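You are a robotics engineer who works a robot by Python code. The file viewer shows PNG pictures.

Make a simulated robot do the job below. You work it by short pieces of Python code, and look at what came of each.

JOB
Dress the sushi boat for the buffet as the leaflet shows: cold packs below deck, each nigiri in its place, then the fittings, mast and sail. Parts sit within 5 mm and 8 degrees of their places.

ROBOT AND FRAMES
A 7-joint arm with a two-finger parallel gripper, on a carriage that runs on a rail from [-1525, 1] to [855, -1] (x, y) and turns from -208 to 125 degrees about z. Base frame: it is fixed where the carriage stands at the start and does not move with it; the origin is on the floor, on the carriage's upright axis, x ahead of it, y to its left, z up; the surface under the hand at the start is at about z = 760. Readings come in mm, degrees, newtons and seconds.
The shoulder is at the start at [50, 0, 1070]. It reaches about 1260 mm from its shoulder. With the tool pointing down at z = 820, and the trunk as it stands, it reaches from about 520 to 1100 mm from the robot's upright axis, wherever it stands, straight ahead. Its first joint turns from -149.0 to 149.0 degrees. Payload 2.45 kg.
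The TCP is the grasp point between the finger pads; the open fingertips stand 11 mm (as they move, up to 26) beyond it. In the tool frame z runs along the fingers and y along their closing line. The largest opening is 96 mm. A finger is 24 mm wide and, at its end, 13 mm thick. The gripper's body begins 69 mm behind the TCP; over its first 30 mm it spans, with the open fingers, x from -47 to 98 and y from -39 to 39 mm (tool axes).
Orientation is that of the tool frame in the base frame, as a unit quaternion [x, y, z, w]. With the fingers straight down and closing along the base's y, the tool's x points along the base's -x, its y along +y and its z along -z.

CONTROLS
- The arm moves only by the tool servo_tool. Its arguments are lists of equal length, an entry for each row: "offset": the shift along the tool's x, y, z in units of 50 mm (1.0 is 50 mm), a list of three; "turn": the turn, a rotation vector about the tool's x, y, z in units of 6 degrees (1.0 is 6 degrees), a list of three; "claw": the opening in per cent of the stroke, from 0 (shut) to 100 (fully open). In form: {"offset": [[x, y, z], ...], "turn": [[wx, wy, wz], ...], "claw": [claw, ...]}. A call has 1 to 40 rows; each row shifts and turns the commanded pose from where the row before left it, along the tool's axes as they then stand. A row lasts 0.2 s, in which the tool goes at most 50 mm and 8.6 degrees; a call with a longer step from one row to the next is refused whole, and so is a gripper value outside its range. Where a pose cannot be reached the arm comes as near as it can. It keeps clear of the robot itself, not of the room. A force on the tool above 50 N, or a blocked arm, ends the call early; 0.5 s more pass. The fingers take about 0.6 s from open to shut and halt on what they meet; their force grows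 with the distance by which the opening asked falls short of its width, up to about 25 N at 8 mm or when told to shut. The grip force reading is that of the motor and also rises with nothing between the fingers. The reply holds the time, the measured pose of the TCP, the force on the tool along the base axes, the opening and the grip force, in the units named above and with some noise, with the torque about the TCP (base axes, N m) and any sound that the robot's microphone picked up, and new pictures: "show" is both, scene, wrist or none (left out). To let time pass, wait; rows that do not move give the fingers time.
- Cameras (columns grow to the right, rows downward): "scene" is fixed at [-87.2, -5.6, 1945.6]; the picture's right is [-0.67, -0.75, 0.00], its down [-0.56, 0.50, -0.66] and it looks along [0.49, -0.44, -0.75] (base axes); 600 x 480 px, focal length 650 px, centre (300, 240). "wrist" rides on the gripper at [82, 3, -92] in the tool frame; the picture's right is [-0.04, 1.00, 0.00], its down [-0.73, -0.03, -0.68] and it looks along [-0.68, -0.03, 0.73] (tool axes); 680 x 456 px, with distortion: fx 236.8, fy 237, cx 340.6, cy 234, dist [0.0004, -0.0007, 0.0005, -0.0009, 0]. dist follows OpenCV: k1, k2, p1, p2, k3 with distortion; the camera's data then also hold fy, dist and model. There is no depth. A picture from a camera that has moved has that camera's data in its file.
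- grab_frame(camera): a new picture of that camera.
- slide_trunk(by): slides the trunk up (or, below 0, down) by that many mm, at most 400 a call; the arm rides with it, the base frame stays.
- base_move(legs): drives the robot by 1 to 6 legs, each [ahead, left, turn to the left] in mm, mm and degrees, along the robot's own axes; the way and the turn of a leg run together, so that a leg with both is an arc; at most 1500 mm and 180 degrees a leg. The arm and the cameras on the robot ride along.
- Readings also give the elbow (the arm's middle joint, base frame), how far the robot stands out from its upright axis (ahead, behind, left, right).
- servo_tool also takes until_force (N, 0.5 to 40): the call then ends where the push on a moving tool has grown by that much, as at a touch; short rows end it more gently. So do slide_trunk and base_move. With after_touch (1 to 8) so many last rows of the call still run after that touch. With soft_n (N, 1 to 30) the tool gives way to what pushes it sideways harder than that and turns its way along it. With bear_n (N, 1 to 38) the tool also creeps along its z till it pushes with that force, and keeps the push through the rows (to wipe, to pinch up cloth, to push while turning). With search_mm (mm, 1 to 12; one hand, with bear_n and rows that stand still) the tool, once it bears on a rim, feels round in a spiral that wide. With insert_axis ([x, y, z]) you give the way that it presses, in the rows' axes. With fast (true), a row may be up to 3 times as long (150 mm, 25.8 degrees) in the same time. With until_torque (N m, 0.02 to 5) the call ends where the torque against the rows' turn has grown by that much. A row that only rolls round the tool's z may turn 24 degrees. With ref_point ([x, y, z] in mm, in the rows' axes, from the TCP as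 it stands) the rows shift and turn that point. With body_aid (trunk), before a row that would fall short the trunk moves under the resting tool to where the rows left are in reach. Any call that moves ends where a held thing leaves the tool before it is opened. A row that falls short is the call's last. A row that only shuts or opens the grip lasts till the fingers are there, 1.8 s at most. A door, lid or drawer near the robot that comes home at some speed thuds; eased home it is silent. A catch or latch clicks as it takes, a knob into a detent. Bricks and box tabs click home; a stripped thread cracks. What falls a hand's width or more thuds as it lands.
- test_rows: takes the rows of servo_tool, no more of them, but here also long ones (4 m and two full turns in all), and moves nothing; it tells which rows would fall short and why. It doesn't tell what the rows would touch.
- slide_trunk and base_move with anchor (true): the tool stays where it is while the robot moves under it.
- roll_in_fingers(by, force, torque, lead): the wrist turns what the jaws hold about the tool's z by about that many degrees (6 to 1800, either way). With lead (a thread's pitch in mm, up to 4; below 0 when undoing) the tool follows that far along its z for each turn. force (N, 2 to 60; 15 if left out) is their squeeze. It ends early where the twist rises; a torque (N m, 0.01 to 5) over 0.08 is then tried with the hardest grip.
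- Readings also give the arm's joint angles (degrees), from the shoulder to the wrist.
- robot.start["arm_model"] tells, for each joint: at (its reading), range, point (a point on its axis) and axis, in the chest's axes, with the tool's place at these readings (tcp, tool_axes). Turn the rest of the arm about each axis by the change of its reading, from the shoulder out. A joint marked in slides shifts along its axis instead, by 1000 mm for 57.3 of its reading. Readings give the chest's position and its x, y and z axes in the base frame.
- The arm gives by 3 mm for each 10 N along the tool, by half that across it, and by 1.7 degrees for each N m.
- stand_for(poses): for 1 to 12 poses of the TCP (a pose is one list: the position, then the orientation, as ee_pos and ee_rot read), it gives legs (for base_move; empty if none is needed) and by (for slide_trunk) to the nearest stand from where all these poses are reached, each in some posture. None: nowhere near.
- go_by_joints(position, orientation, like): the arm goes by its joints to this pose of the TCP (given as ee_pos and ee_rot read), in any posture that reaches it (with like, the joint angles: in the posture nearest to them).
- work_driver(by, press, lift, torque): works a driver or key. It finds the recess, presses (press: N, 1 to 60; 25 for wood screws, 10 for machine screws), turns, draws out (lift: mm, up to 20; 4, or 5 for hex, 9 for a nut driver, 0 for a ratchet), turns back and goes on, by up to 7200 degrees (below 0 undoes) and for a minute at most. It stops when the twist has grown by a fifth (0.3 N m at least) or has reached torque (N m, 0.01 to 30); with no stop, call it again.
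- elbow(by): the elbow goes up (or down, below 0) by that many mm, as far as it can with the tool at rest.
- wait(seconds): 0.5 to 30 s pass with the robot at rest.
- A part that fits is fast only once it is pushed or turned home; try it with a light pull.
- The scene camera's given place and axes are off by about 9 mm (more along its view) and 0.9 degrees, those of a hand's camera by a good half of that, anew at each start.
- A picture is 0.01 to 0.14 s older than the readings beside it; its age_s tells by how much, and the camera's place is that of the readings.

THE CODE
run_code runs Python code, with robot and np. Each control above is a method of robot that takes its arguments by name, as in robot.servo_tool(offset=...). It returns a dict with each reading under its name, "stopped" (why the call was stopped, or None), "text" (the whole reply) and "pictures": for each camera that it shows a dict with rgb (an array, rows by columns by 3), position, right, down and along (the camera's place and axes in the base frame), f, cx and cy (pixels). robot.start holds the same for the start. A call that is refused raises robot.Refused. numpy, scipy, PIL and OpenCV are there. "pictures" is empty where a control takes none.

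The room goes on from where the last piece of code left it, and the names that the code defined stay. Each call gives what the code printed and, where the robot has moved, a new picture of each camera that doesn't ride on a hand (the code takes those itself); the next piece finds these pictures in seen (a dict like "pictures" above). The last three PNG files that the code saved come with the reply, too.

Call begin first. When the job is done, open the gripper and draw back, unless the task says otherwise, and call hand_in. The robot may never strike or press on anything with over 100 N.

Request:
begin()

```text
The code runs in /workdir/runs/start0.
time: 0.0
ee_pos: [474.9, -574.5, 1009.9]
ee_rot: [0.0, 1.0, 0.0, -0.001]
force: [0.0, -0.8, 0.8]
moment: [-0.01, -0.02, -0.04]
grip_width: 96.1
gripper_force: 0.0
joint angles: [53.5, 102.4, 8.0, 7.6, 0.0, -102.4, -53.5]
elbow: [415.0, -494.0, 1205.8]
trunk travel left (down, up): [-575.0, 135.0]
robot x, y, heading: [-0.4, 2.6, -0.1]
stands out: [1065.0, 1735.0, 261.0, 645.0]
chest position: [0.0, 0.6, 1070.0]
chest axes: [[1.0, 0.0, 0.0], [0.0, 1.0, 0.0], [0.0, 0.0, 1.0]]
at 0 s; pictures: scene
```

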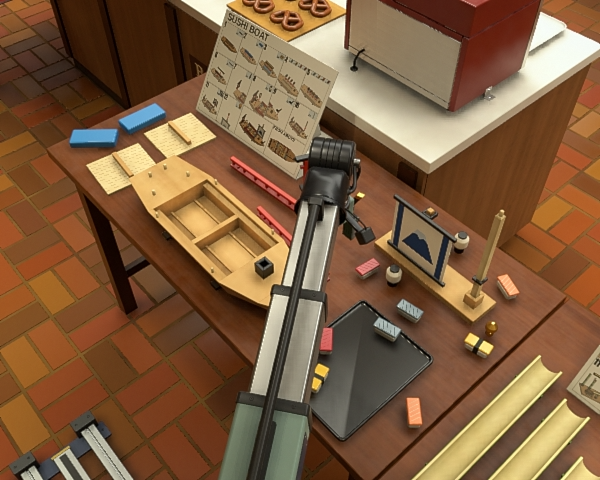

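```python
from PIL import Image
import json
s=robot.start
for k,v in s.items():
    if k not in('pictures',): print(k, v)
for k,p in s['pictures'].items():
    print(k,{a:b for a,b in p.items() if a!='rgb'})
r=robot.grab_frame(camera='wrist')
print(r['text'])
p=r['pictures']['wrist']
print({a:b for a,b in p.items() if a!='rgb'})
Image.fromarray(p['rgb']).resize((1360,912),Image.LANCZOS).save('w.png')
Image.fromarray(s['pictures']['scene']['rgb']).resize((1500,1200),Image.LANCZOS).save('s.png')
```

```text
stopped None
text time: 0.0
ee_pos: [474.9, -574.5, 1009.9]
ee_rot: [0.0, 1.0, 0.0, -0.001]
force: [0.0, -0.8, 0.8]
moment: [-0.01, -0.02, -0.04]
grip_width: 96.1
gripper_force: 0.0
joint angles: [53.5, 102.4, 8.0, 7.6, 0.0, -102.4, -53.5]
elbow: [415.0, -494.0, 1205.8]
trunk travel left (down, up): [-575.0, 135.0]
robot x, y, heading: [-0.4, 2.6, -0.1]
stands out: [1065.0, 1735.0, 261.0, 645.0]
chest position: [0.0, 0.6, 1070.0]
chest axes: [[1.0, 0.0, 0.0], [0.0, 1.0, 0.0], [0.0, 0.0, 1.0]]
time 0.0
ee_pos [474.9, -574.5, 1009.9]
ee_rot [0.0, 1.0, 0.0, -0.001]
force [0.0, -0.8, 0.8]
moment [-0.01, -0.02, -0.04]
grip_width 96.1
gripper_force 0.0
joint angles [53.5, 102.4, 8.0, 7.6, 0.0, -102.4, -53.5]
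elbow [415.0, -494.0, 1205.8]
trunk travel left (down, up) [-575.0, 135.0]
robot x, y, heading [-0.4, 2.6, -0.1]
stands out [1065.0, 1735.0, 261.0, 645.0]
chest position [0.0, 0.6, 1070.0]
chest axes [[1.0, 0.0, 0.0], [0.0, 1.0, 0.0], [0.0, 0.0, 1.0]]
arm_model {'at': [53.53, 102.43, 8.02, 7.58, -0.01, -102.43, -53.53], 'range': [[-147.0, 147.0], [38.0, 138.0], [0.0, 17.0], [0.0, 17.0], [-164.0, 164.0], [-115.0, 115.0], [-172.0, 172.0]], 'point': [[50.0, 0.0, -130.0], [50.0, 0.0, 0.0], [328.6, -376.9, 103.3], [417.0, -496.5, 136.1], [417.0, -496.5, 136.1], [475.1, -575.0, 157.7], [475.1, -575.0, 92.7]], 'axis': [[0.0, 0.0, -1.0], [-0.8042, -0.5944, 0.0], [0.5805, -0.7853, 0.2153], [0.5805, -0.7853, 0.2153], [0.5805, -0.7853, 0.2153], [-0.8042, -0.5944, 0.0001], [0.0, -0.0001, -1.0]], 'slides': [False, False, True, True, False, False, False], 'tcp': [475.0, -575.1, -58.9], 'tool_axes': [[-1.0, 0.0, 0.0], [0.0, 1.0, -0.0001], [0.0, -0.0001, -1.0]]}
scene {'position': array([ -87.2,   -5.6, 1945.6]), 'right': array([-0.6657, -0.7462,  0.    ]), 'down': array([-0.5608,  0.5004, -0.6596]), 'along': array([ 0.4922, -0.4391, -0.7516]), 'f': 649.8, 'cx': 300.0, 'cy': 240.0, 'age_s': 0.111}
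wrist {'position': array([ 392.7, -572.5, 1103.6]), 'right': array([3.870e-02, 9.993e-01, 1.000e-04]), 'down': array([ 0.7331, -0.0284,  0.6795]), 'along': array([ 0.679 , -0.0262, -0.7337]), 'f': 236.8, 'cx': 340.6, 'cy': 234.0, 'fy': 237.0, 'dist': array([ 0.0004, -0.0007,  0.0005, -0.0009,  0.    ]), 'model': 'radial', 'age_s': 0.119}
taken
{'position': array([ 392.7, -572.5, 1103.6]), 'right': array([3.870e-02, 9.993e-01, 1.000e-04]), 'down': array([ 0.7331, -0.0284,  0.6795]), 'along': array([ 0.679 , -0.0262, -0.7337]), 'f': 236.8, 'cx': 340.6, 'cy': 234.0, 'fy': 237.0, 'dist': array([ 0.0004, -0.0007,  0.0005, -0.0009,  0.    ]), 'model': 'radial', 'age_s': 0.119}
at 0 s; pictures: w.png, s.png
```

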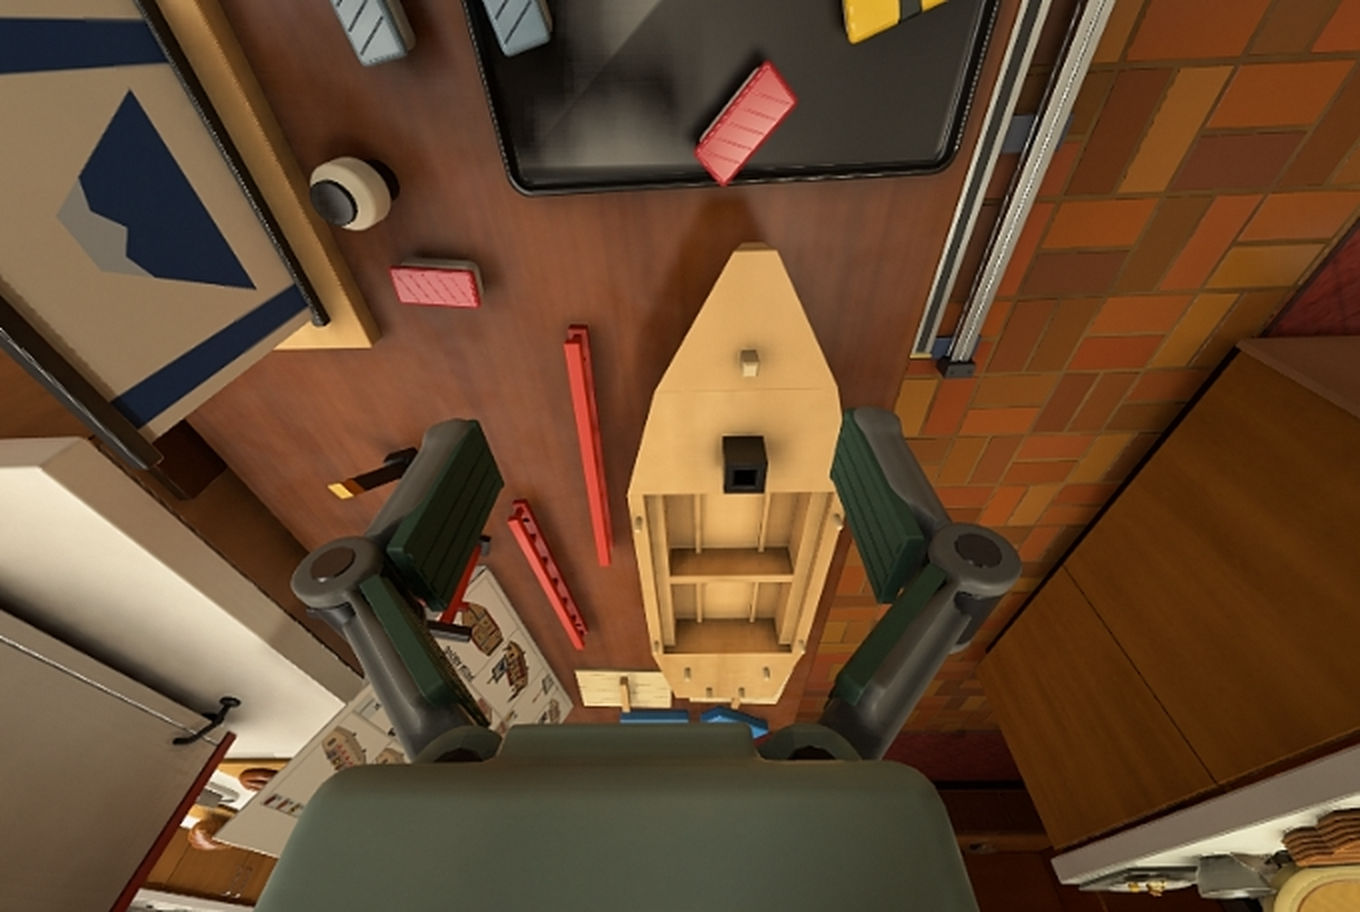

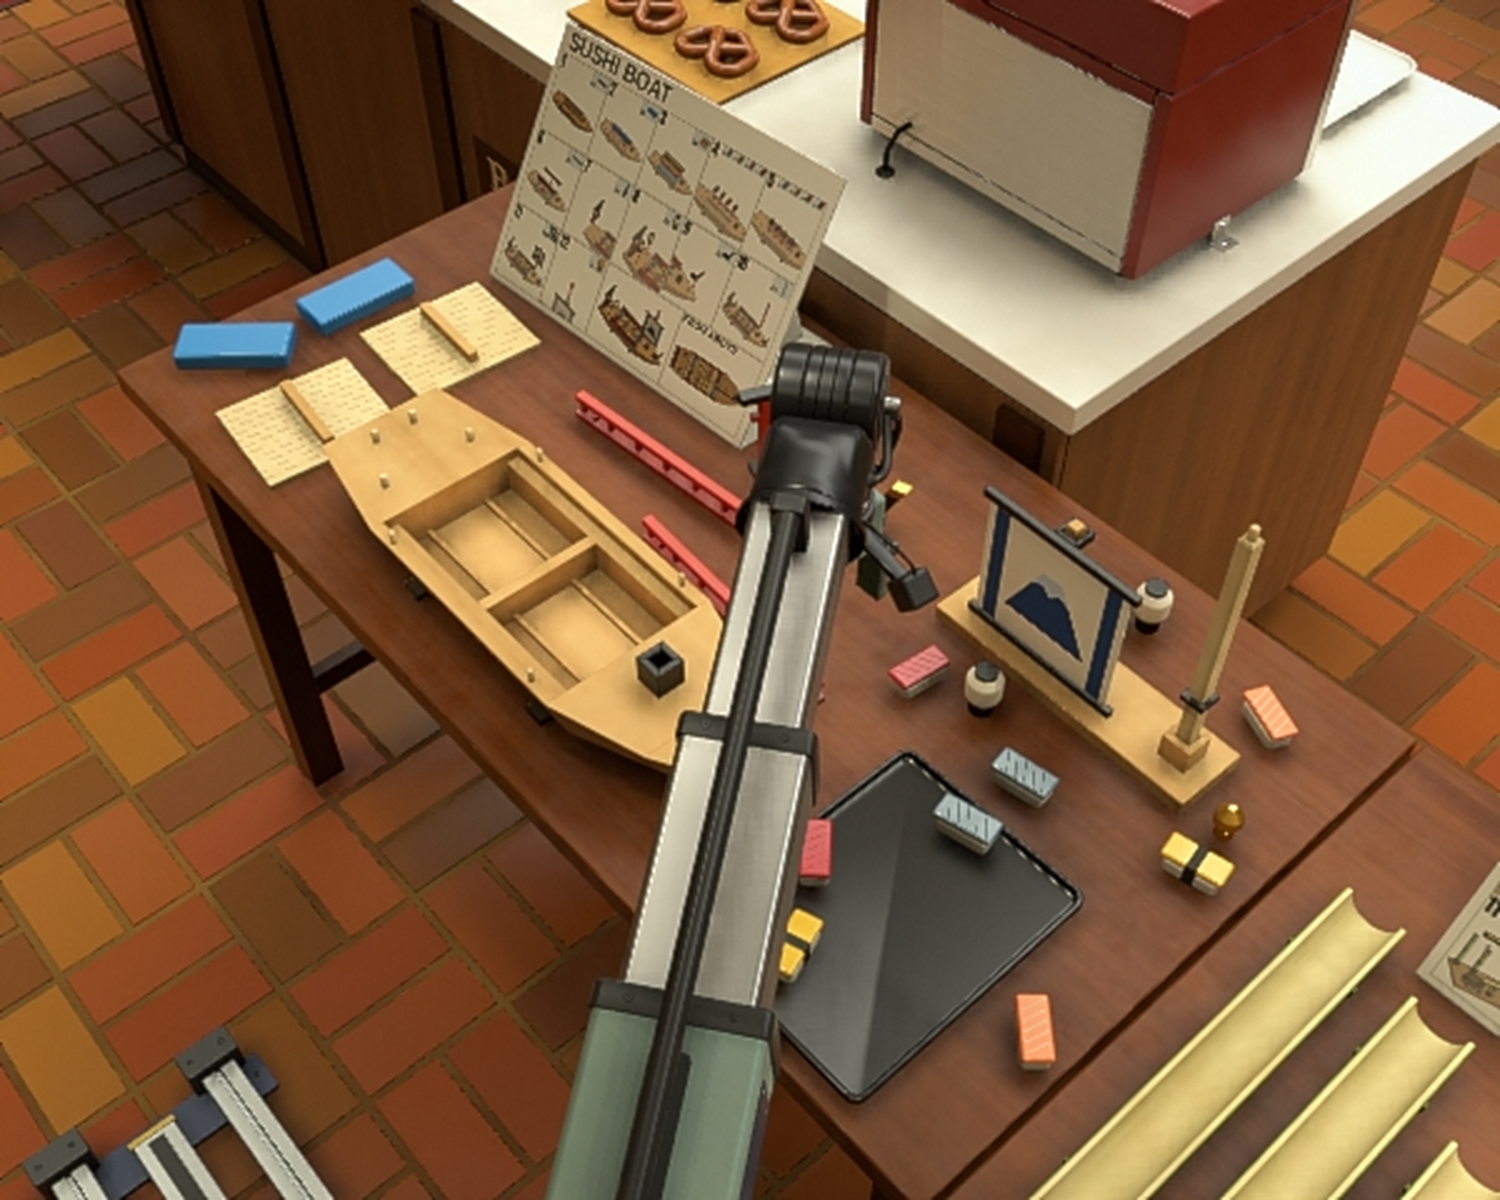

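```python
import cv2, pickle
from scipy.spatial.transform import Rotation as R, Slerp
np.set_printoptions(precision=1,suppress=True,linewidth=160)
def ray(p,u,v):
    d=np.array(p['along'])+np.array(p['right'])*(u-p['cx'])/p['f']+np.array(p['down'])*(v-p['cy'])/p.get('fy',p['f'])
    return np.array(p['position'],float),d/np.linalg.norm(d)
def onz(p,u,v,z):
    o,d=ray(p,u,v); return o+d*(z-o[2])/d[2]
def proj(p,X):
    X=np.asarray(X,float)-p['position']
    z=X@p['along']
    return np.stack([p['cx']+p['f']*(X@p['right'])/z,p['cy']+p.get('fy',p['f'])*(X@p['down'])/z],-1)
S0=robot.start['pictures']['scene']; W0=p
for n,(u,v,z) in dict(leafBL=(490,275,760),leafBR=(742,448,760),tblC1=(118,375,760),tblC2=(1415,747,760),tblC3=(905,1195,760),pack1=(235,345,775),pack2=(355,295,775),mat1=(305,420,765),mat2=(450,338,765),socket=(660,658,860),stern=(385,420,830),sail=(1045,660,780),mast=(1185,755,780),fin=(1228,830,760),sal1=(1035,1030,785),sal2=(1270,712,785),tray=(920,920,760),counter=(1075,420,900)).items():
    print(n,onz(S0,u/2.5,v/2.5,z))
```

```text
leafBL [1273.1 -808.8  760. ]
leafBR [ 854.5 -834.4  760. ]
tblC1 [1401.2 -397.2  760. ]
tblC2 [  159.7 -1027.5   760. ]
tblC3 [ 179.3 -396.   760. ]
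pack1 [1342.1 -513.3  775. ]
pack2 [1328.8 -661.3  775. ]
mat1 [1194.6 -510.4  765. ]
mat2 [1203.8 -704.6  765. ]
socket [ 625.7 -537.6  860. ]
stern [1070.2 -543.1  830. ]
sail [ 439.4 -841.   780. ]
mast [ 285.5 -851.6  780. ]
fin [ 217.2 -830.4  760. ]
sal1 [ 197.2 -553.9  785. ]
sal2 [ 262.9 -942.5  785. ]
tray [ 332.5 -568.6  760. ]
counter [ 561.8 -997.8  900. ]
at 0 s; pictures: none, as the robot has not moved
```

```python
def height_at(p,u,v,xy):
    o,d=ray(p,u,v); t=((np.array(xy)-o[:2])@d[:2])/(d[:2]@d[:2]); return o+t*d
def onx(p,u,v,x):
    o,d=ray(p,u,v); return o+d*(x-o[0])/d[0]
print('mast top',height_at(S0,1255/2.5,528/2.5,[285.5,-851.6]))
print('leaf TL',onx(S0,568/2.5,22/2.5,1278),'TR',onx(S0,845/2.5,180/2.5,860))
ST={'last':robot.start,'claw':100.0}
LOG={}
def upd(r):
    if 'ee_pos' in r: ST['last']=r
    return r
def pose():
    r=ST['last']; return np.array(r['ee_pos'],float),R.from_quat(r['ee_rot'])
def down(yaw):
    # yaw: direction (deg) of the tool's x (camera side) in the base plane
    a=np.radians(yaw); x=np.array([np.cos(a),np.sin(a),0]); z=np.array([0,0,-1.]); return R.from_matrix(np.c_[x,np.cross(z,x),z])
def yaw_of(Q):
    x=Q.as_matrix()[:,0]; return np.degrees(np.arctan2(x[1],x[0]))
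def mkrows(wps,claw,step=40,astep=7.5,start=None):
    p,Q=start if start is not None else pose()
    off=[];tu=[];cl=[]
    for (p1,Q1) in wps:
        p1=np.array(p1,float); Q1=Q if Q1 is None else Q1
        rv=(Q.inv()*Q1).as_rotvec(); ang=np.degrees(np.linalg.norm(rv))
        n=int(max(1,np.ceil(np.linalg.norm(p1-p)/step),np.ceil(ang/astep)))
        dp=(p1-p)/n; dq=R.from_rotvec(rv/n)
        for i in range(n):
            off.append((Q.inv().apply(dp)/50).tolist()); tu.append((np.degrees(rv/n)/6).tolist()); cl.append(float(claw))
            Q=Q*dq
        p=p1
    return off,tu,cl
def brief(r,tag=''):
    p,Q=pose(); z=Q.as_matrix()[:,2]
    print(tag,'t',r['time'],'pos',p,'yaw %.1f'%yaw_of(Q),'z',np.round(z*100,1),'F',r['force'],'w',r['grip_width'],'gf',r['gripper_force'],'J',r['joint angles'],'stop',r['stopped'], [ (k,r[k]) for k in r if 'sound' in k or 'hear' in k])
def go(wps,claw=None,step=40,astep=7.5,tag='',quiet=False,**kw):
    if claw is None: claw=ST['claw']
    off,tu,cl=mkrows(wps,claw,step,astep); ST['claw']=claw
    for i in range(0,len(off),40):
        r=upd(robot.servo_tool(offset=off[i:i+40],turn=tu[i:i+40],claw=cl[i:i+40],**kw))
        if r['stopped']: break
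    if not quiet or r['stopped']: brief(r,tag)
    return r
def test(wps,step=40,astep=7.5):
    off,tu,cl=mkrows(wps,ST['claw'],step,astep)
    r=robot.test_rows(offset=off[:40],turn=tu[:40],claw=cl[:40]); return r['text']
PICS={}
def snap(name,cam='wrist',save=True,sc=2,rot=False):
    r=robot.grab_frame(camera=cam); p=dict(r['pictures'][cam]); p['ee']=pose(); PICS[name]=p
    if save:
        im=Image.fromarray(p['rgb']); im=im.resize((int(im.width*sc),int(im.height*sc)),Image.LANCZOS)
        if rot: im=im.rotate(180)
        im.save(name+'.png')
    return p
print(test([([475,-575,1150],None)]))
r=go([([475,-575,1150],None)]); print(r['text'])
```

```text
mast top [ 290.3 -849.5 1066.3]
leaf TL [1278.  -956.1 1024.7] TR [ 860.  -974.7 1025.6]
every row is in reach
 t 1.4 pos [ 473.8 -574.3 1149.2] yaw 180.0 z [  -0.2    0.  -100. ] F [-0.6, 0.6, 0.8] w 96.1 gf 0.0 J [53.5, 112.5, 9.2, 8.8, 0.0, -112.5, -53.5] stop None []
time: 1.4
ee_pos: [473.8, -574.3, 1149.2]
ee_rot: [0.0, 1.0, 0.0, -0.001]
force: [-0.6, 0.6, 0.8]
moment: [0.01, 0.02, 0.01]
grip_width: 96.1
gripper_force: 0.0
joint angles: [53.5, 112.5, 9.2, 8.8, 0.0, -112.5, -53.5]
elbow: [419.2, -500.4, 1326.0]
joints allow a turn about the tool's z of: [220.0, -110.0]
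trunk travel left (down, up): [-575.0, 135.0]
robot x, y, heading: [-0.4, 2.6, -0.1]
stands out: [1065.0, 1735.0, 261.0, 645.0]
chest position: [0.0, 0.6, 1070.0]
chest axes: [[1.0, 0.0, 0.0], [0.0, 1.0, 0.0], [0.0, 0.0, 1.0]]
at 1 s; pictures: scene
```

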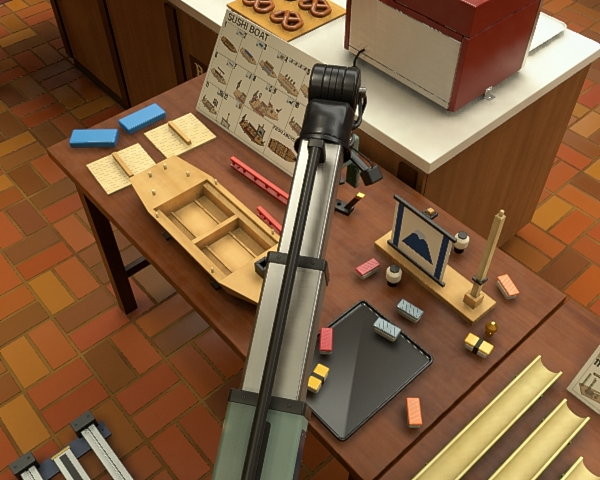

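```python
snap('a0',save=False)
r=upd(robot.base_move(legs=[[350,0,0]])); brief(r); print(r['robot x, y, heading'])
snap('a1')
r=upd(robot.base_move(legs=[[400,0,0]])); brief(r); print(r['text'])
snap('a2')
```

```text
t 3.9 pos [ 823.4 -577.  1149.8] yaw 179.8 z [   0.    0. -100.] F [0.1, 1.0, 0.4] w 96.1 gf 0.1 J [53.5, 112.5, 9.2, 8.8, 0.0, -112.5, -53.5] stop None []
[351.8, -1.9, -0.2]
 t 6.6 pos [1225.5 -578.7 1149.7] yaw 179.7 z [   0.    0. -100.] F [-0.2, -0.6, -1.0] w 96.1 gf 0.1 J [53.5, 112.5, 9.2, 8.8, 0.0, -112.5, -53.5] stop None []
time: 6.6
ee_pos: [1225.5, -578.7, 1149.7]
ee_rot: [0.003, 1.0, 0.0, 0.0]
force: [-0.2, -0.6, -1.0]
moment: [0.01, -0.04, 0.04]
grip_width: 96.1
gripper_force: 0.1
joint angles: [53.5, 112.5, 9.2, 8.8, 0.0, -112.5, -53.5]
elbow: [1170.2, -503.7, 1326.7]
trunk travel left (down, up): [-575.0, 135.0]
robot x, y, heading: [753.7, -1.3, -0.2]
stands out: [527.0, 2488.0, 260.0, 645.0]
chest position: [752.8, -1.1, 1069.8]
chest axes: [[1.0, -0.0046, -0.0002], [0.0046, 1.0, 0.0002], [0.0002, -0.0002, 1.0]]
at 7 s; pictures: scene, a1.png, a2.png
```

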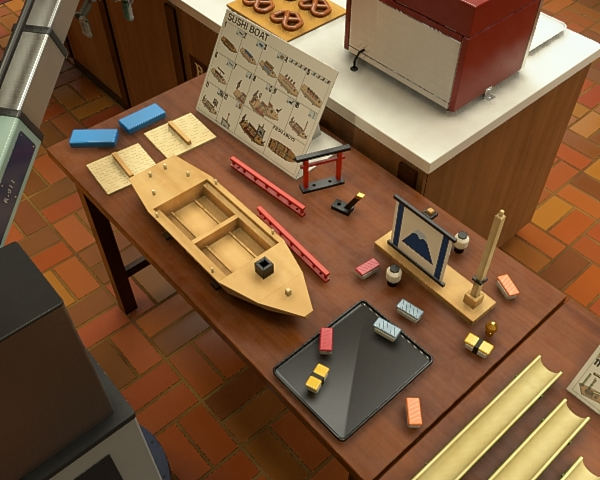

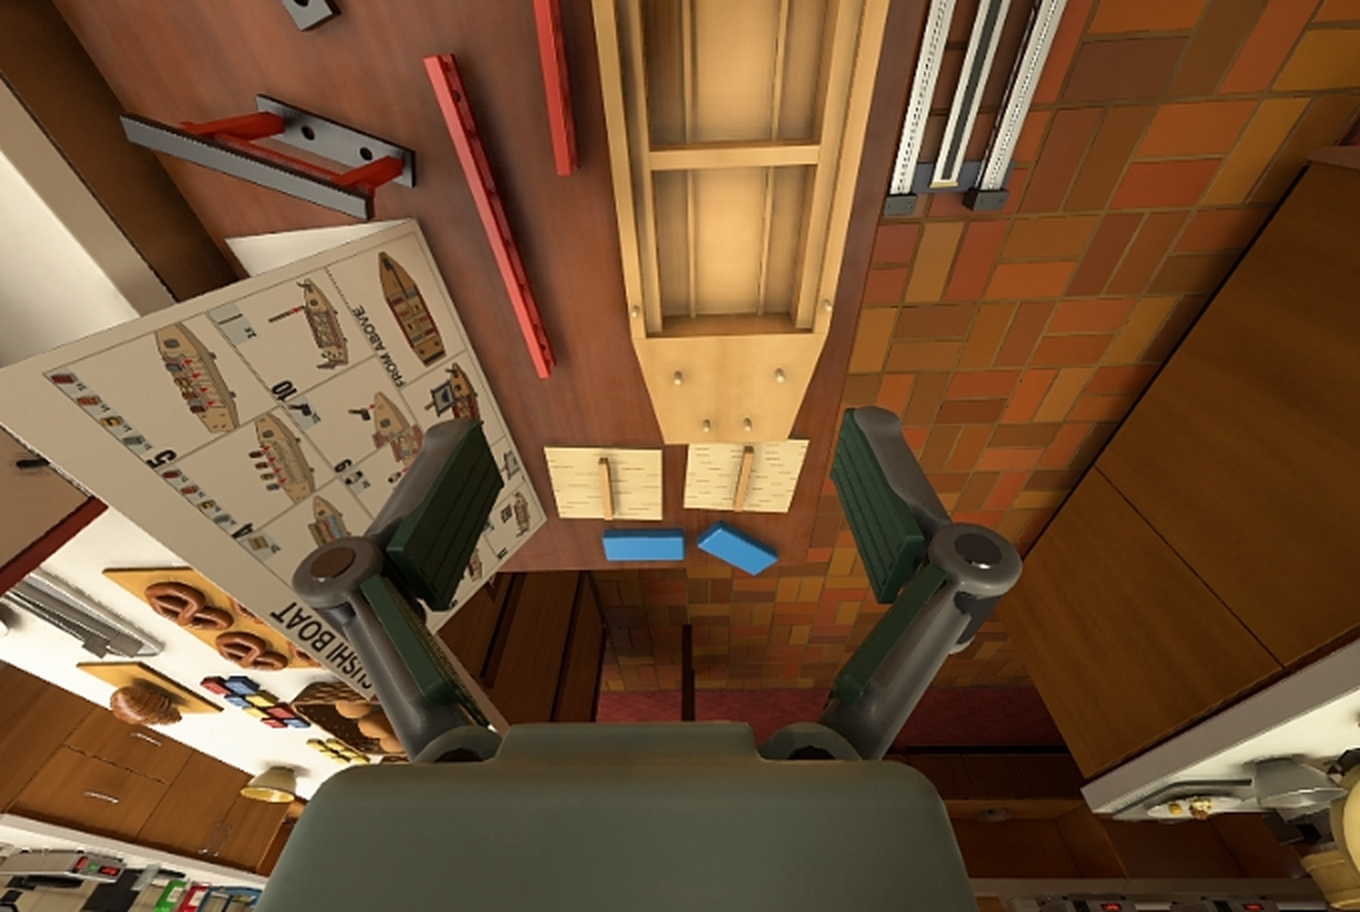

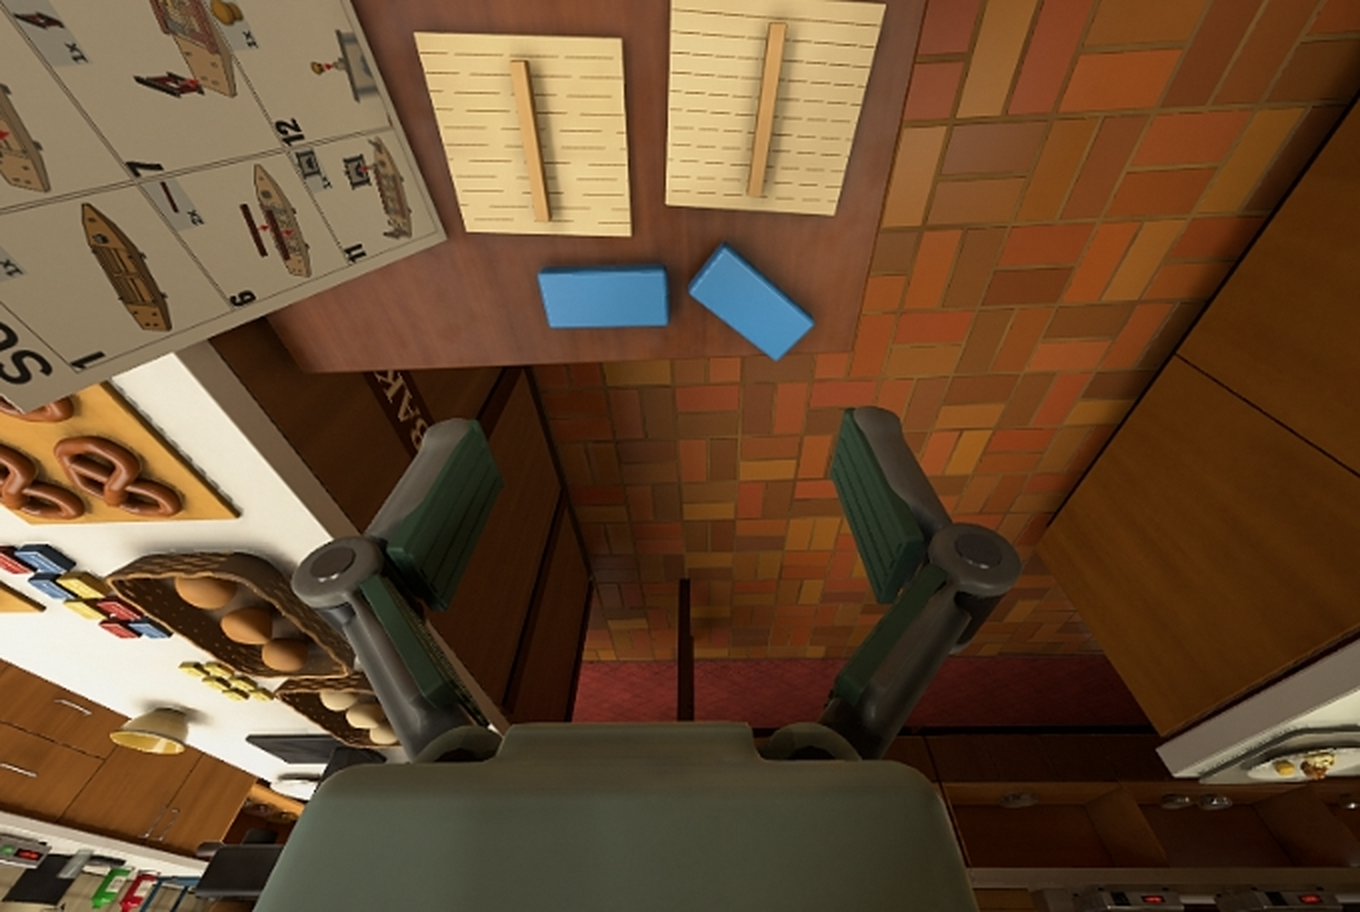

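```python
PICS['scene0']=dict(seen['scene'])
Image.fromarray(seen['scene']['rgb']).resize((1800,1440),Image.LANCZOS).save('s.png')
CAM_T=np.array([82,3,-92.])
LO=np.array([1273,-809,760.]); LU=np.array([855-1273,-834+809,0.]); LU/=np.linalg.norm(LU)
LV=np.array([1281,-956,1025.])-LO; LV-=LU*(LV@LU); LV/=np.linalg.norm(LV); LN=np.cross(LU,LV); print(LU*100,LV*100,LN*100)
def leafpose(u,v,d,tilt=40):
    C=LO+LU*u+LV*v+LN*d
    Q=down(93.5)*R.from_rotvec([0,-np.radians(tilt),0])
    return C-Q.apply(CAM_T),Q
p1,Q1=leafpose(210,160,290); print(p1,Q1.as_matrix()*100)
print(test([([1100,-580,1130],down(130)),(p1,Q1)]))
```

```text
[-99.8  -6.    0. ] [  2.9 -48.5  87.4] [-5.2 87.3 48.6]
[1057.3 -768.  1022.9] [[ -4.7  99.8   3.9]
 [ 76.5   6.1 -64.2]
 [-64.3   0.  -76.6]]
every row is in reach
at 7 s; pictures: scene, s.png
```

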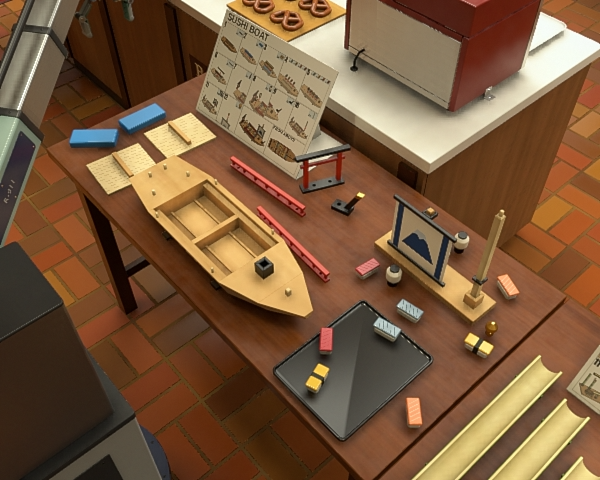

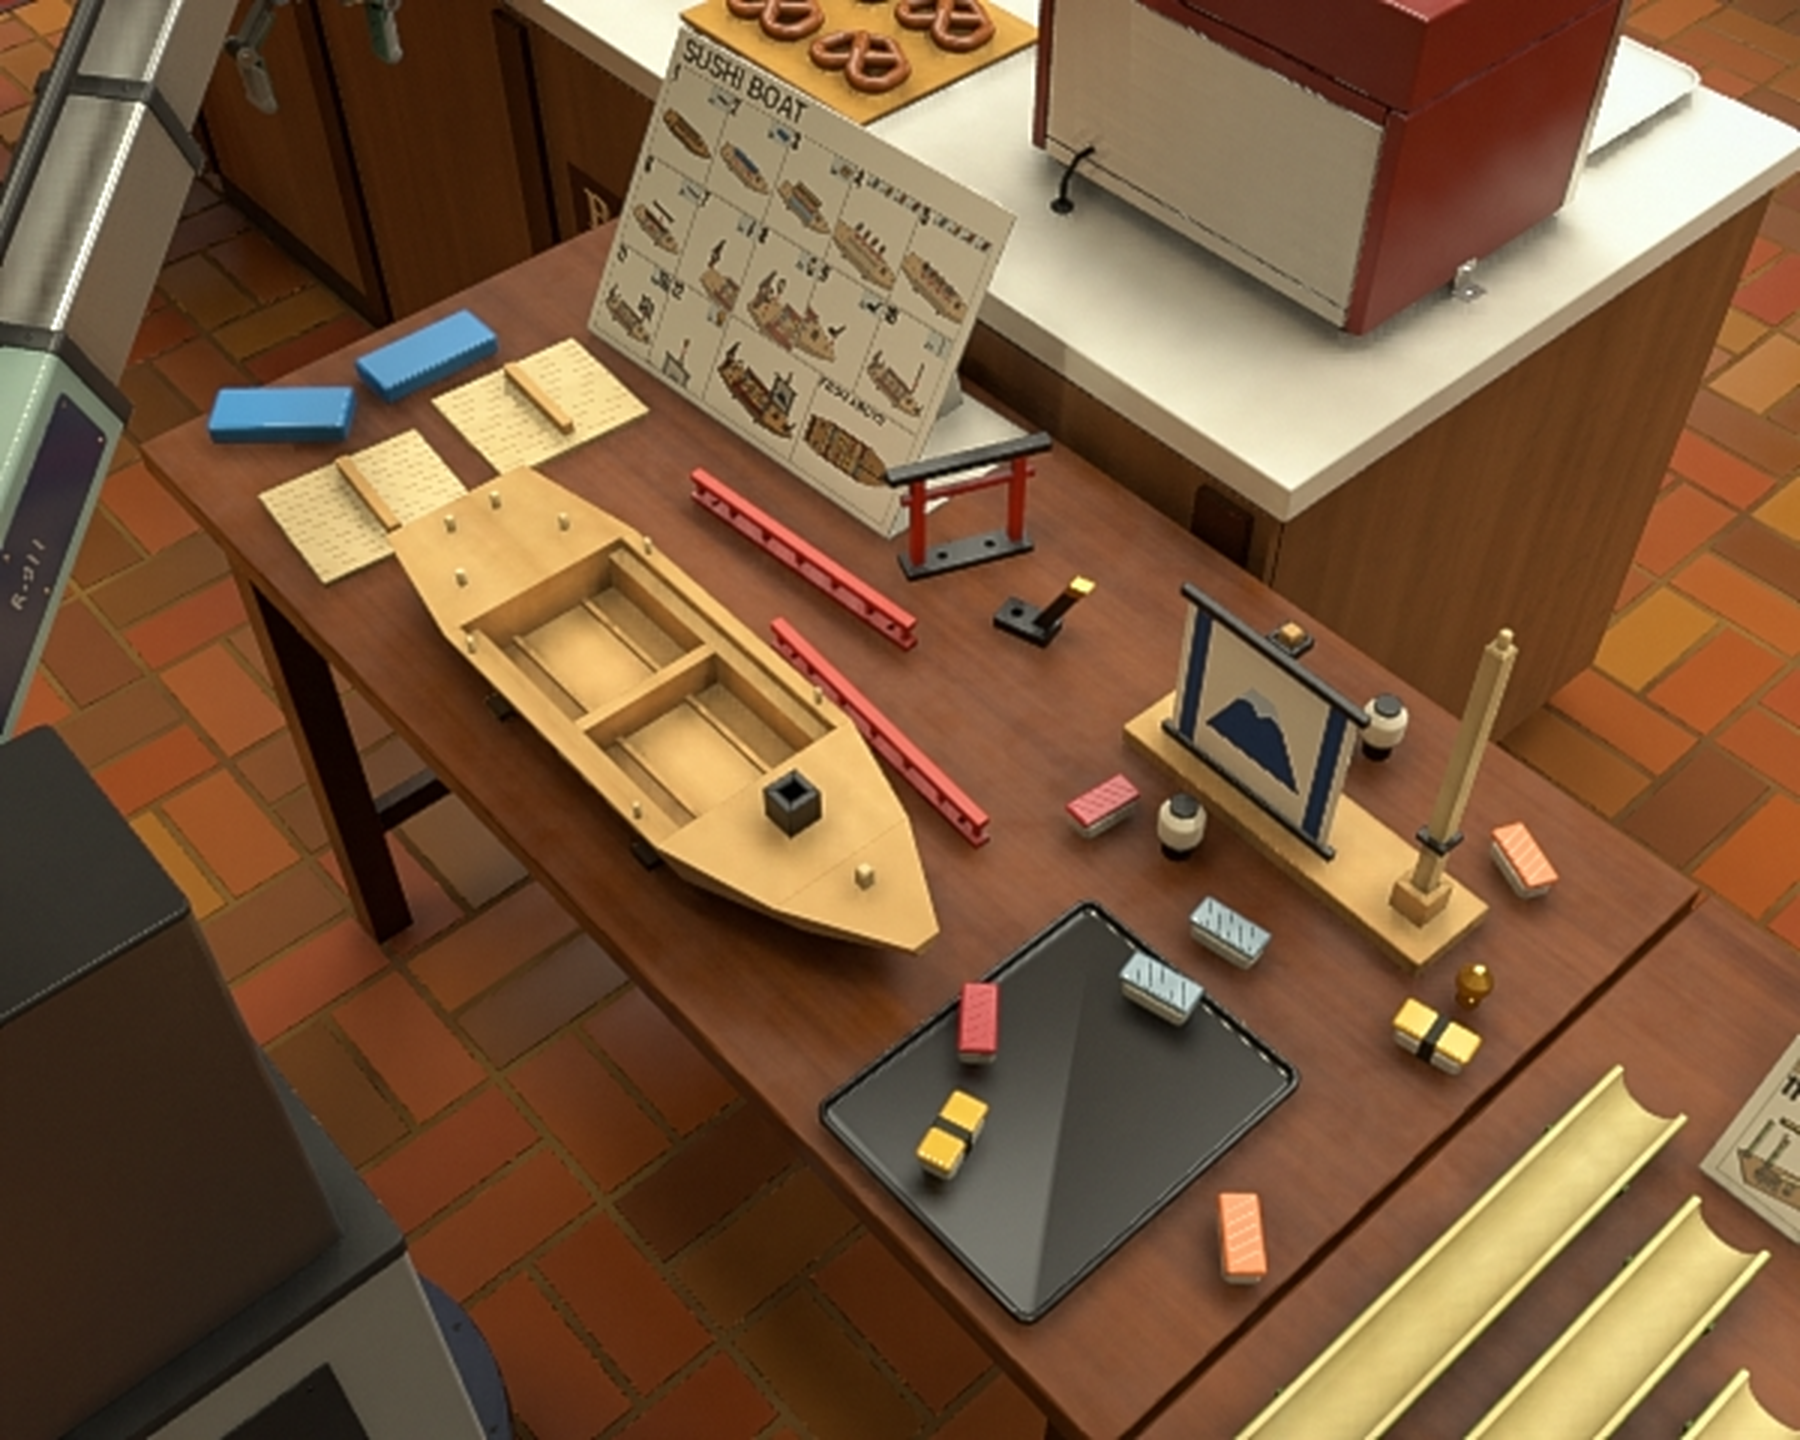

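```python
go([([1100,-580,1130],down(130)),(p1,Q1)])
snap('l0',sc=2.5,rot=True)
```

```text
t 10.2 pos [1057.8 -764.6 1021.9] yaw 93.6 z [  4.3 -64.1 -76.6] F [0.8, 0.7, 0.2] w 96.1 gf 0.0 J [68.4, 99.9, 6.6, 6.2, -12.7, -62.0, 19.9] stop None []
at 10 s; pictures: scene, l0.png
```

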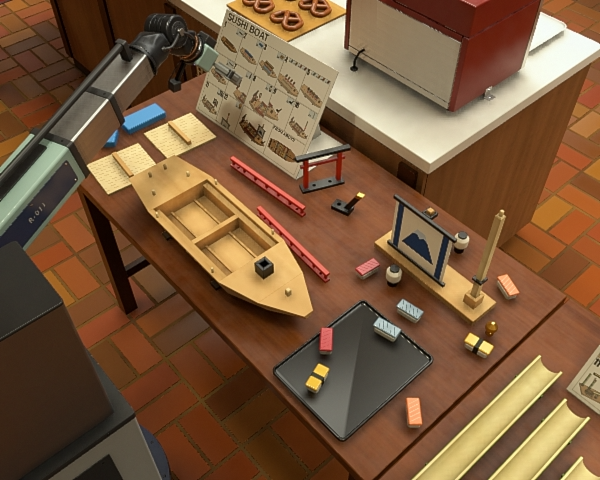

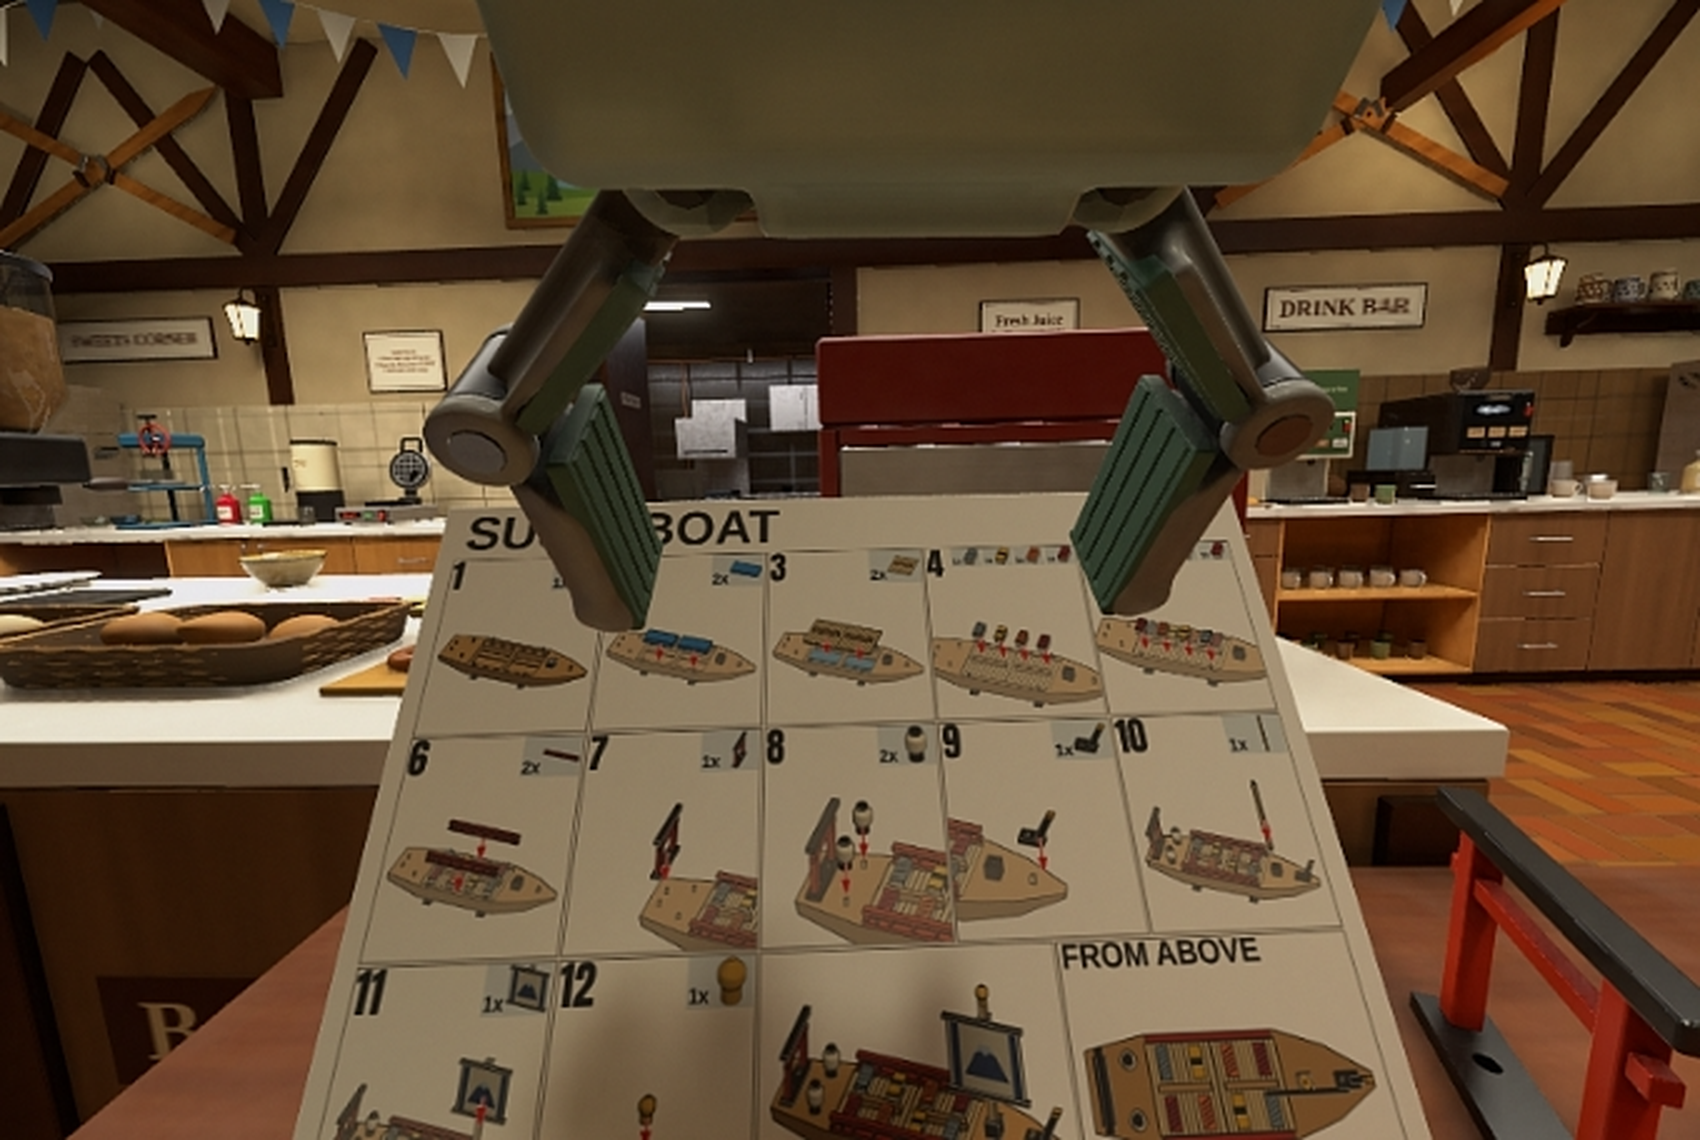

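```python
go([leafpose(300,130,260,35)]); snap('l1',save=False)
go([leafpose(120,130,260,35)]); snap('l2',save=False)
def tri(obs):
    A=np.zeros((3,3));b=np.zeros(3)
    for p,u,v in obs:
        o,d=ray(p,u,v); M=np.eye(3)-np.outer(d,d); A+=M;b+=M@o
    X=np.linalg.solve(A,b)
    return X,[float(np.linalg.norm(proj(p,X)-[u,v])) for p,u,v in obs]
sift=cv2.SIFT_create(contrastThreshold=0.02)
def feats(p):
    if 'kp' not in p:
        g=cv2.cvtColor(p['rgb'],cv2.COLOR_RGB2GRAY); g=cv2.resize(g,None,fx=2,fy=2,interpolation=cv2.INTER_CUBIC)
        k,d=sift.detectAndCompute(g,None); p['kp']=(np.array([a.pt for a in k])+0.5)/2-0.5; p['de']=d
    return p['kp'],p['de']
def match(a,b,ratio=0.7):
    k1,d1=feats(a);k2,d2=feats(b)
    m=[x for x,y in cv2.BFMatcher().knnMatch(d1,d2,k=2) if x.distance<ratio*y.distance]
    return np.array([k1[x.queryIdx] for x in m]),np.array([k2[x.trainIdx] for x in m])
pts=[]
for a,b in [('l0','l1'),('l0','l2'),('l1','l2')]:
    A,B=match(PICS[a],PICS[b])
    for x,y in zip(A,B):
        if np.linalg.norm(x-y)<3: continue
        X,e=tri([(PICS[a],*x),(PICS[b],*y)])
        L=np.array([LU,LV,LN])@(X-LO)
        if max(e)<2.5 and abs(L[2])<40 and 0<L[0]<420 and 0<L[1]<300: pts.append(L)
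pts=np.array(pts); print(len(pts))
for it in range(4):
    M=np.c_[pts[:,:2],np.ones(len(pts))]; c=np.linalg.lstsq(M,pts[:,2],rcond=None)[0]; res=pts[:,2]-M@c; pts=pts[abs(res)<2*res.std()]
print(c*[100,100,1],res.std(),len(pts))
```

```text
t 11.3 pos [ 967.1 -785.1  973. ] yaw 93.4 z [  3.1 -57.5 -81.7] F [0.1, 0.2, -0.4] w 96.1 gf 0.0 J [76.4, 96.8, 6.6, 6.2, -6.4, -62.2, 11.1] stop None []
 t 12.9 pos [1150.7 -771.4  969.2] yaw 93.4 z [  3.  -57.4 -81.8] F [0.3, -0.2, 0.4] w 96.1 gf 0.2 J [61.9, 96.0, 8.0, 7.7, -15.5, -64.3, 27.2] stop None []
1636
[ 0.4 -2.2  7.2] 0.8577240577202899 1387
at 13 s; pictures: scene
```

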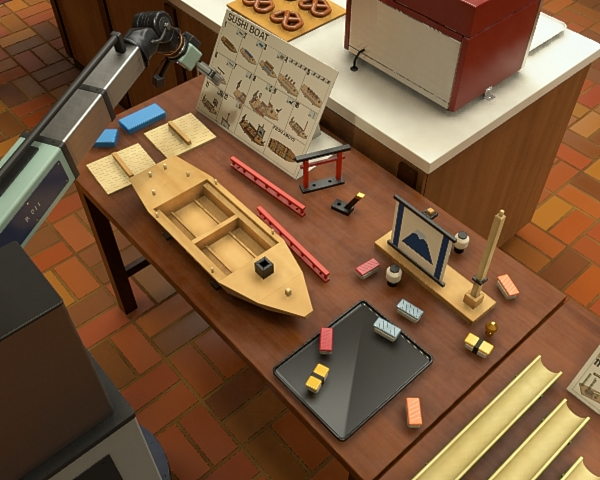

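```python
LO=LO+LN*c[2]; LU=LU+LN*c[0]; LU/=np.linalg.norm(LU); LV=LV+LN*c[1]; LV-=LU*(LV@LU); LV/=np.linalg.norm(LV); LN=np.cross(LU,LV)
def rect(p,O,U,V,ur,vr,s):
    uu,vv=np.meshgrid(np.arange(ur[0],ur[1],1/s),np.arange(vr[1],vr[0],-1/s))
    X=np.array(O,float)+uu[...,None]*np.array(U,float)+vv[...,None]*np.array(V,float)
    q=proj(p,X).astype(np.float32)
    return cv2.remap(p['rgb'],q[...,0],q[...,1],cv2.INTER_LANCZOS4)
def sv(a,n,g=1.0): Image.fromarray(np.clip(a*g,0,255).astype(np.uint8)).save(n+'.png')
go([leafpose(300,130,230,35),leafpose(300,75,175,35)]); snap('l3',save=False)
sv(rect(PICS['l3'],LO,LU,LV,(160,425),(0,120),6),'r3',1.5)
go([leafpose(320,230,175,35)]); snap('l4',save=False)
sv(rect(PICS['l4'],LO,LU,LV,(160,425),(100,290),6),'r4',1.5)
```

```text
t 14.8 pos [ 968.5 -829.4  889.2] yaw 93.7 z [  4.3 -56.8 -82.2] F [-1.2, 0.9, 0.2] w 96.1 gf 0.1 J [77.2, 89.8, 7.7, 7.3, -5.8, -55.4, 10.5] stop None []
 t 16.2 pos [ 957.6 -906.5 1023.6] yaw 93.5 z [  3.  -57.2 -82. ] F [-0.8, -0.2, 1.5] w 96.1 gf 0.0 J [79.0, 99.4, 10.1, 9.8, -4.8, -64.7, 7.9] stop None []
at 16 s; pictures: scene, r3.png, r4.png
```

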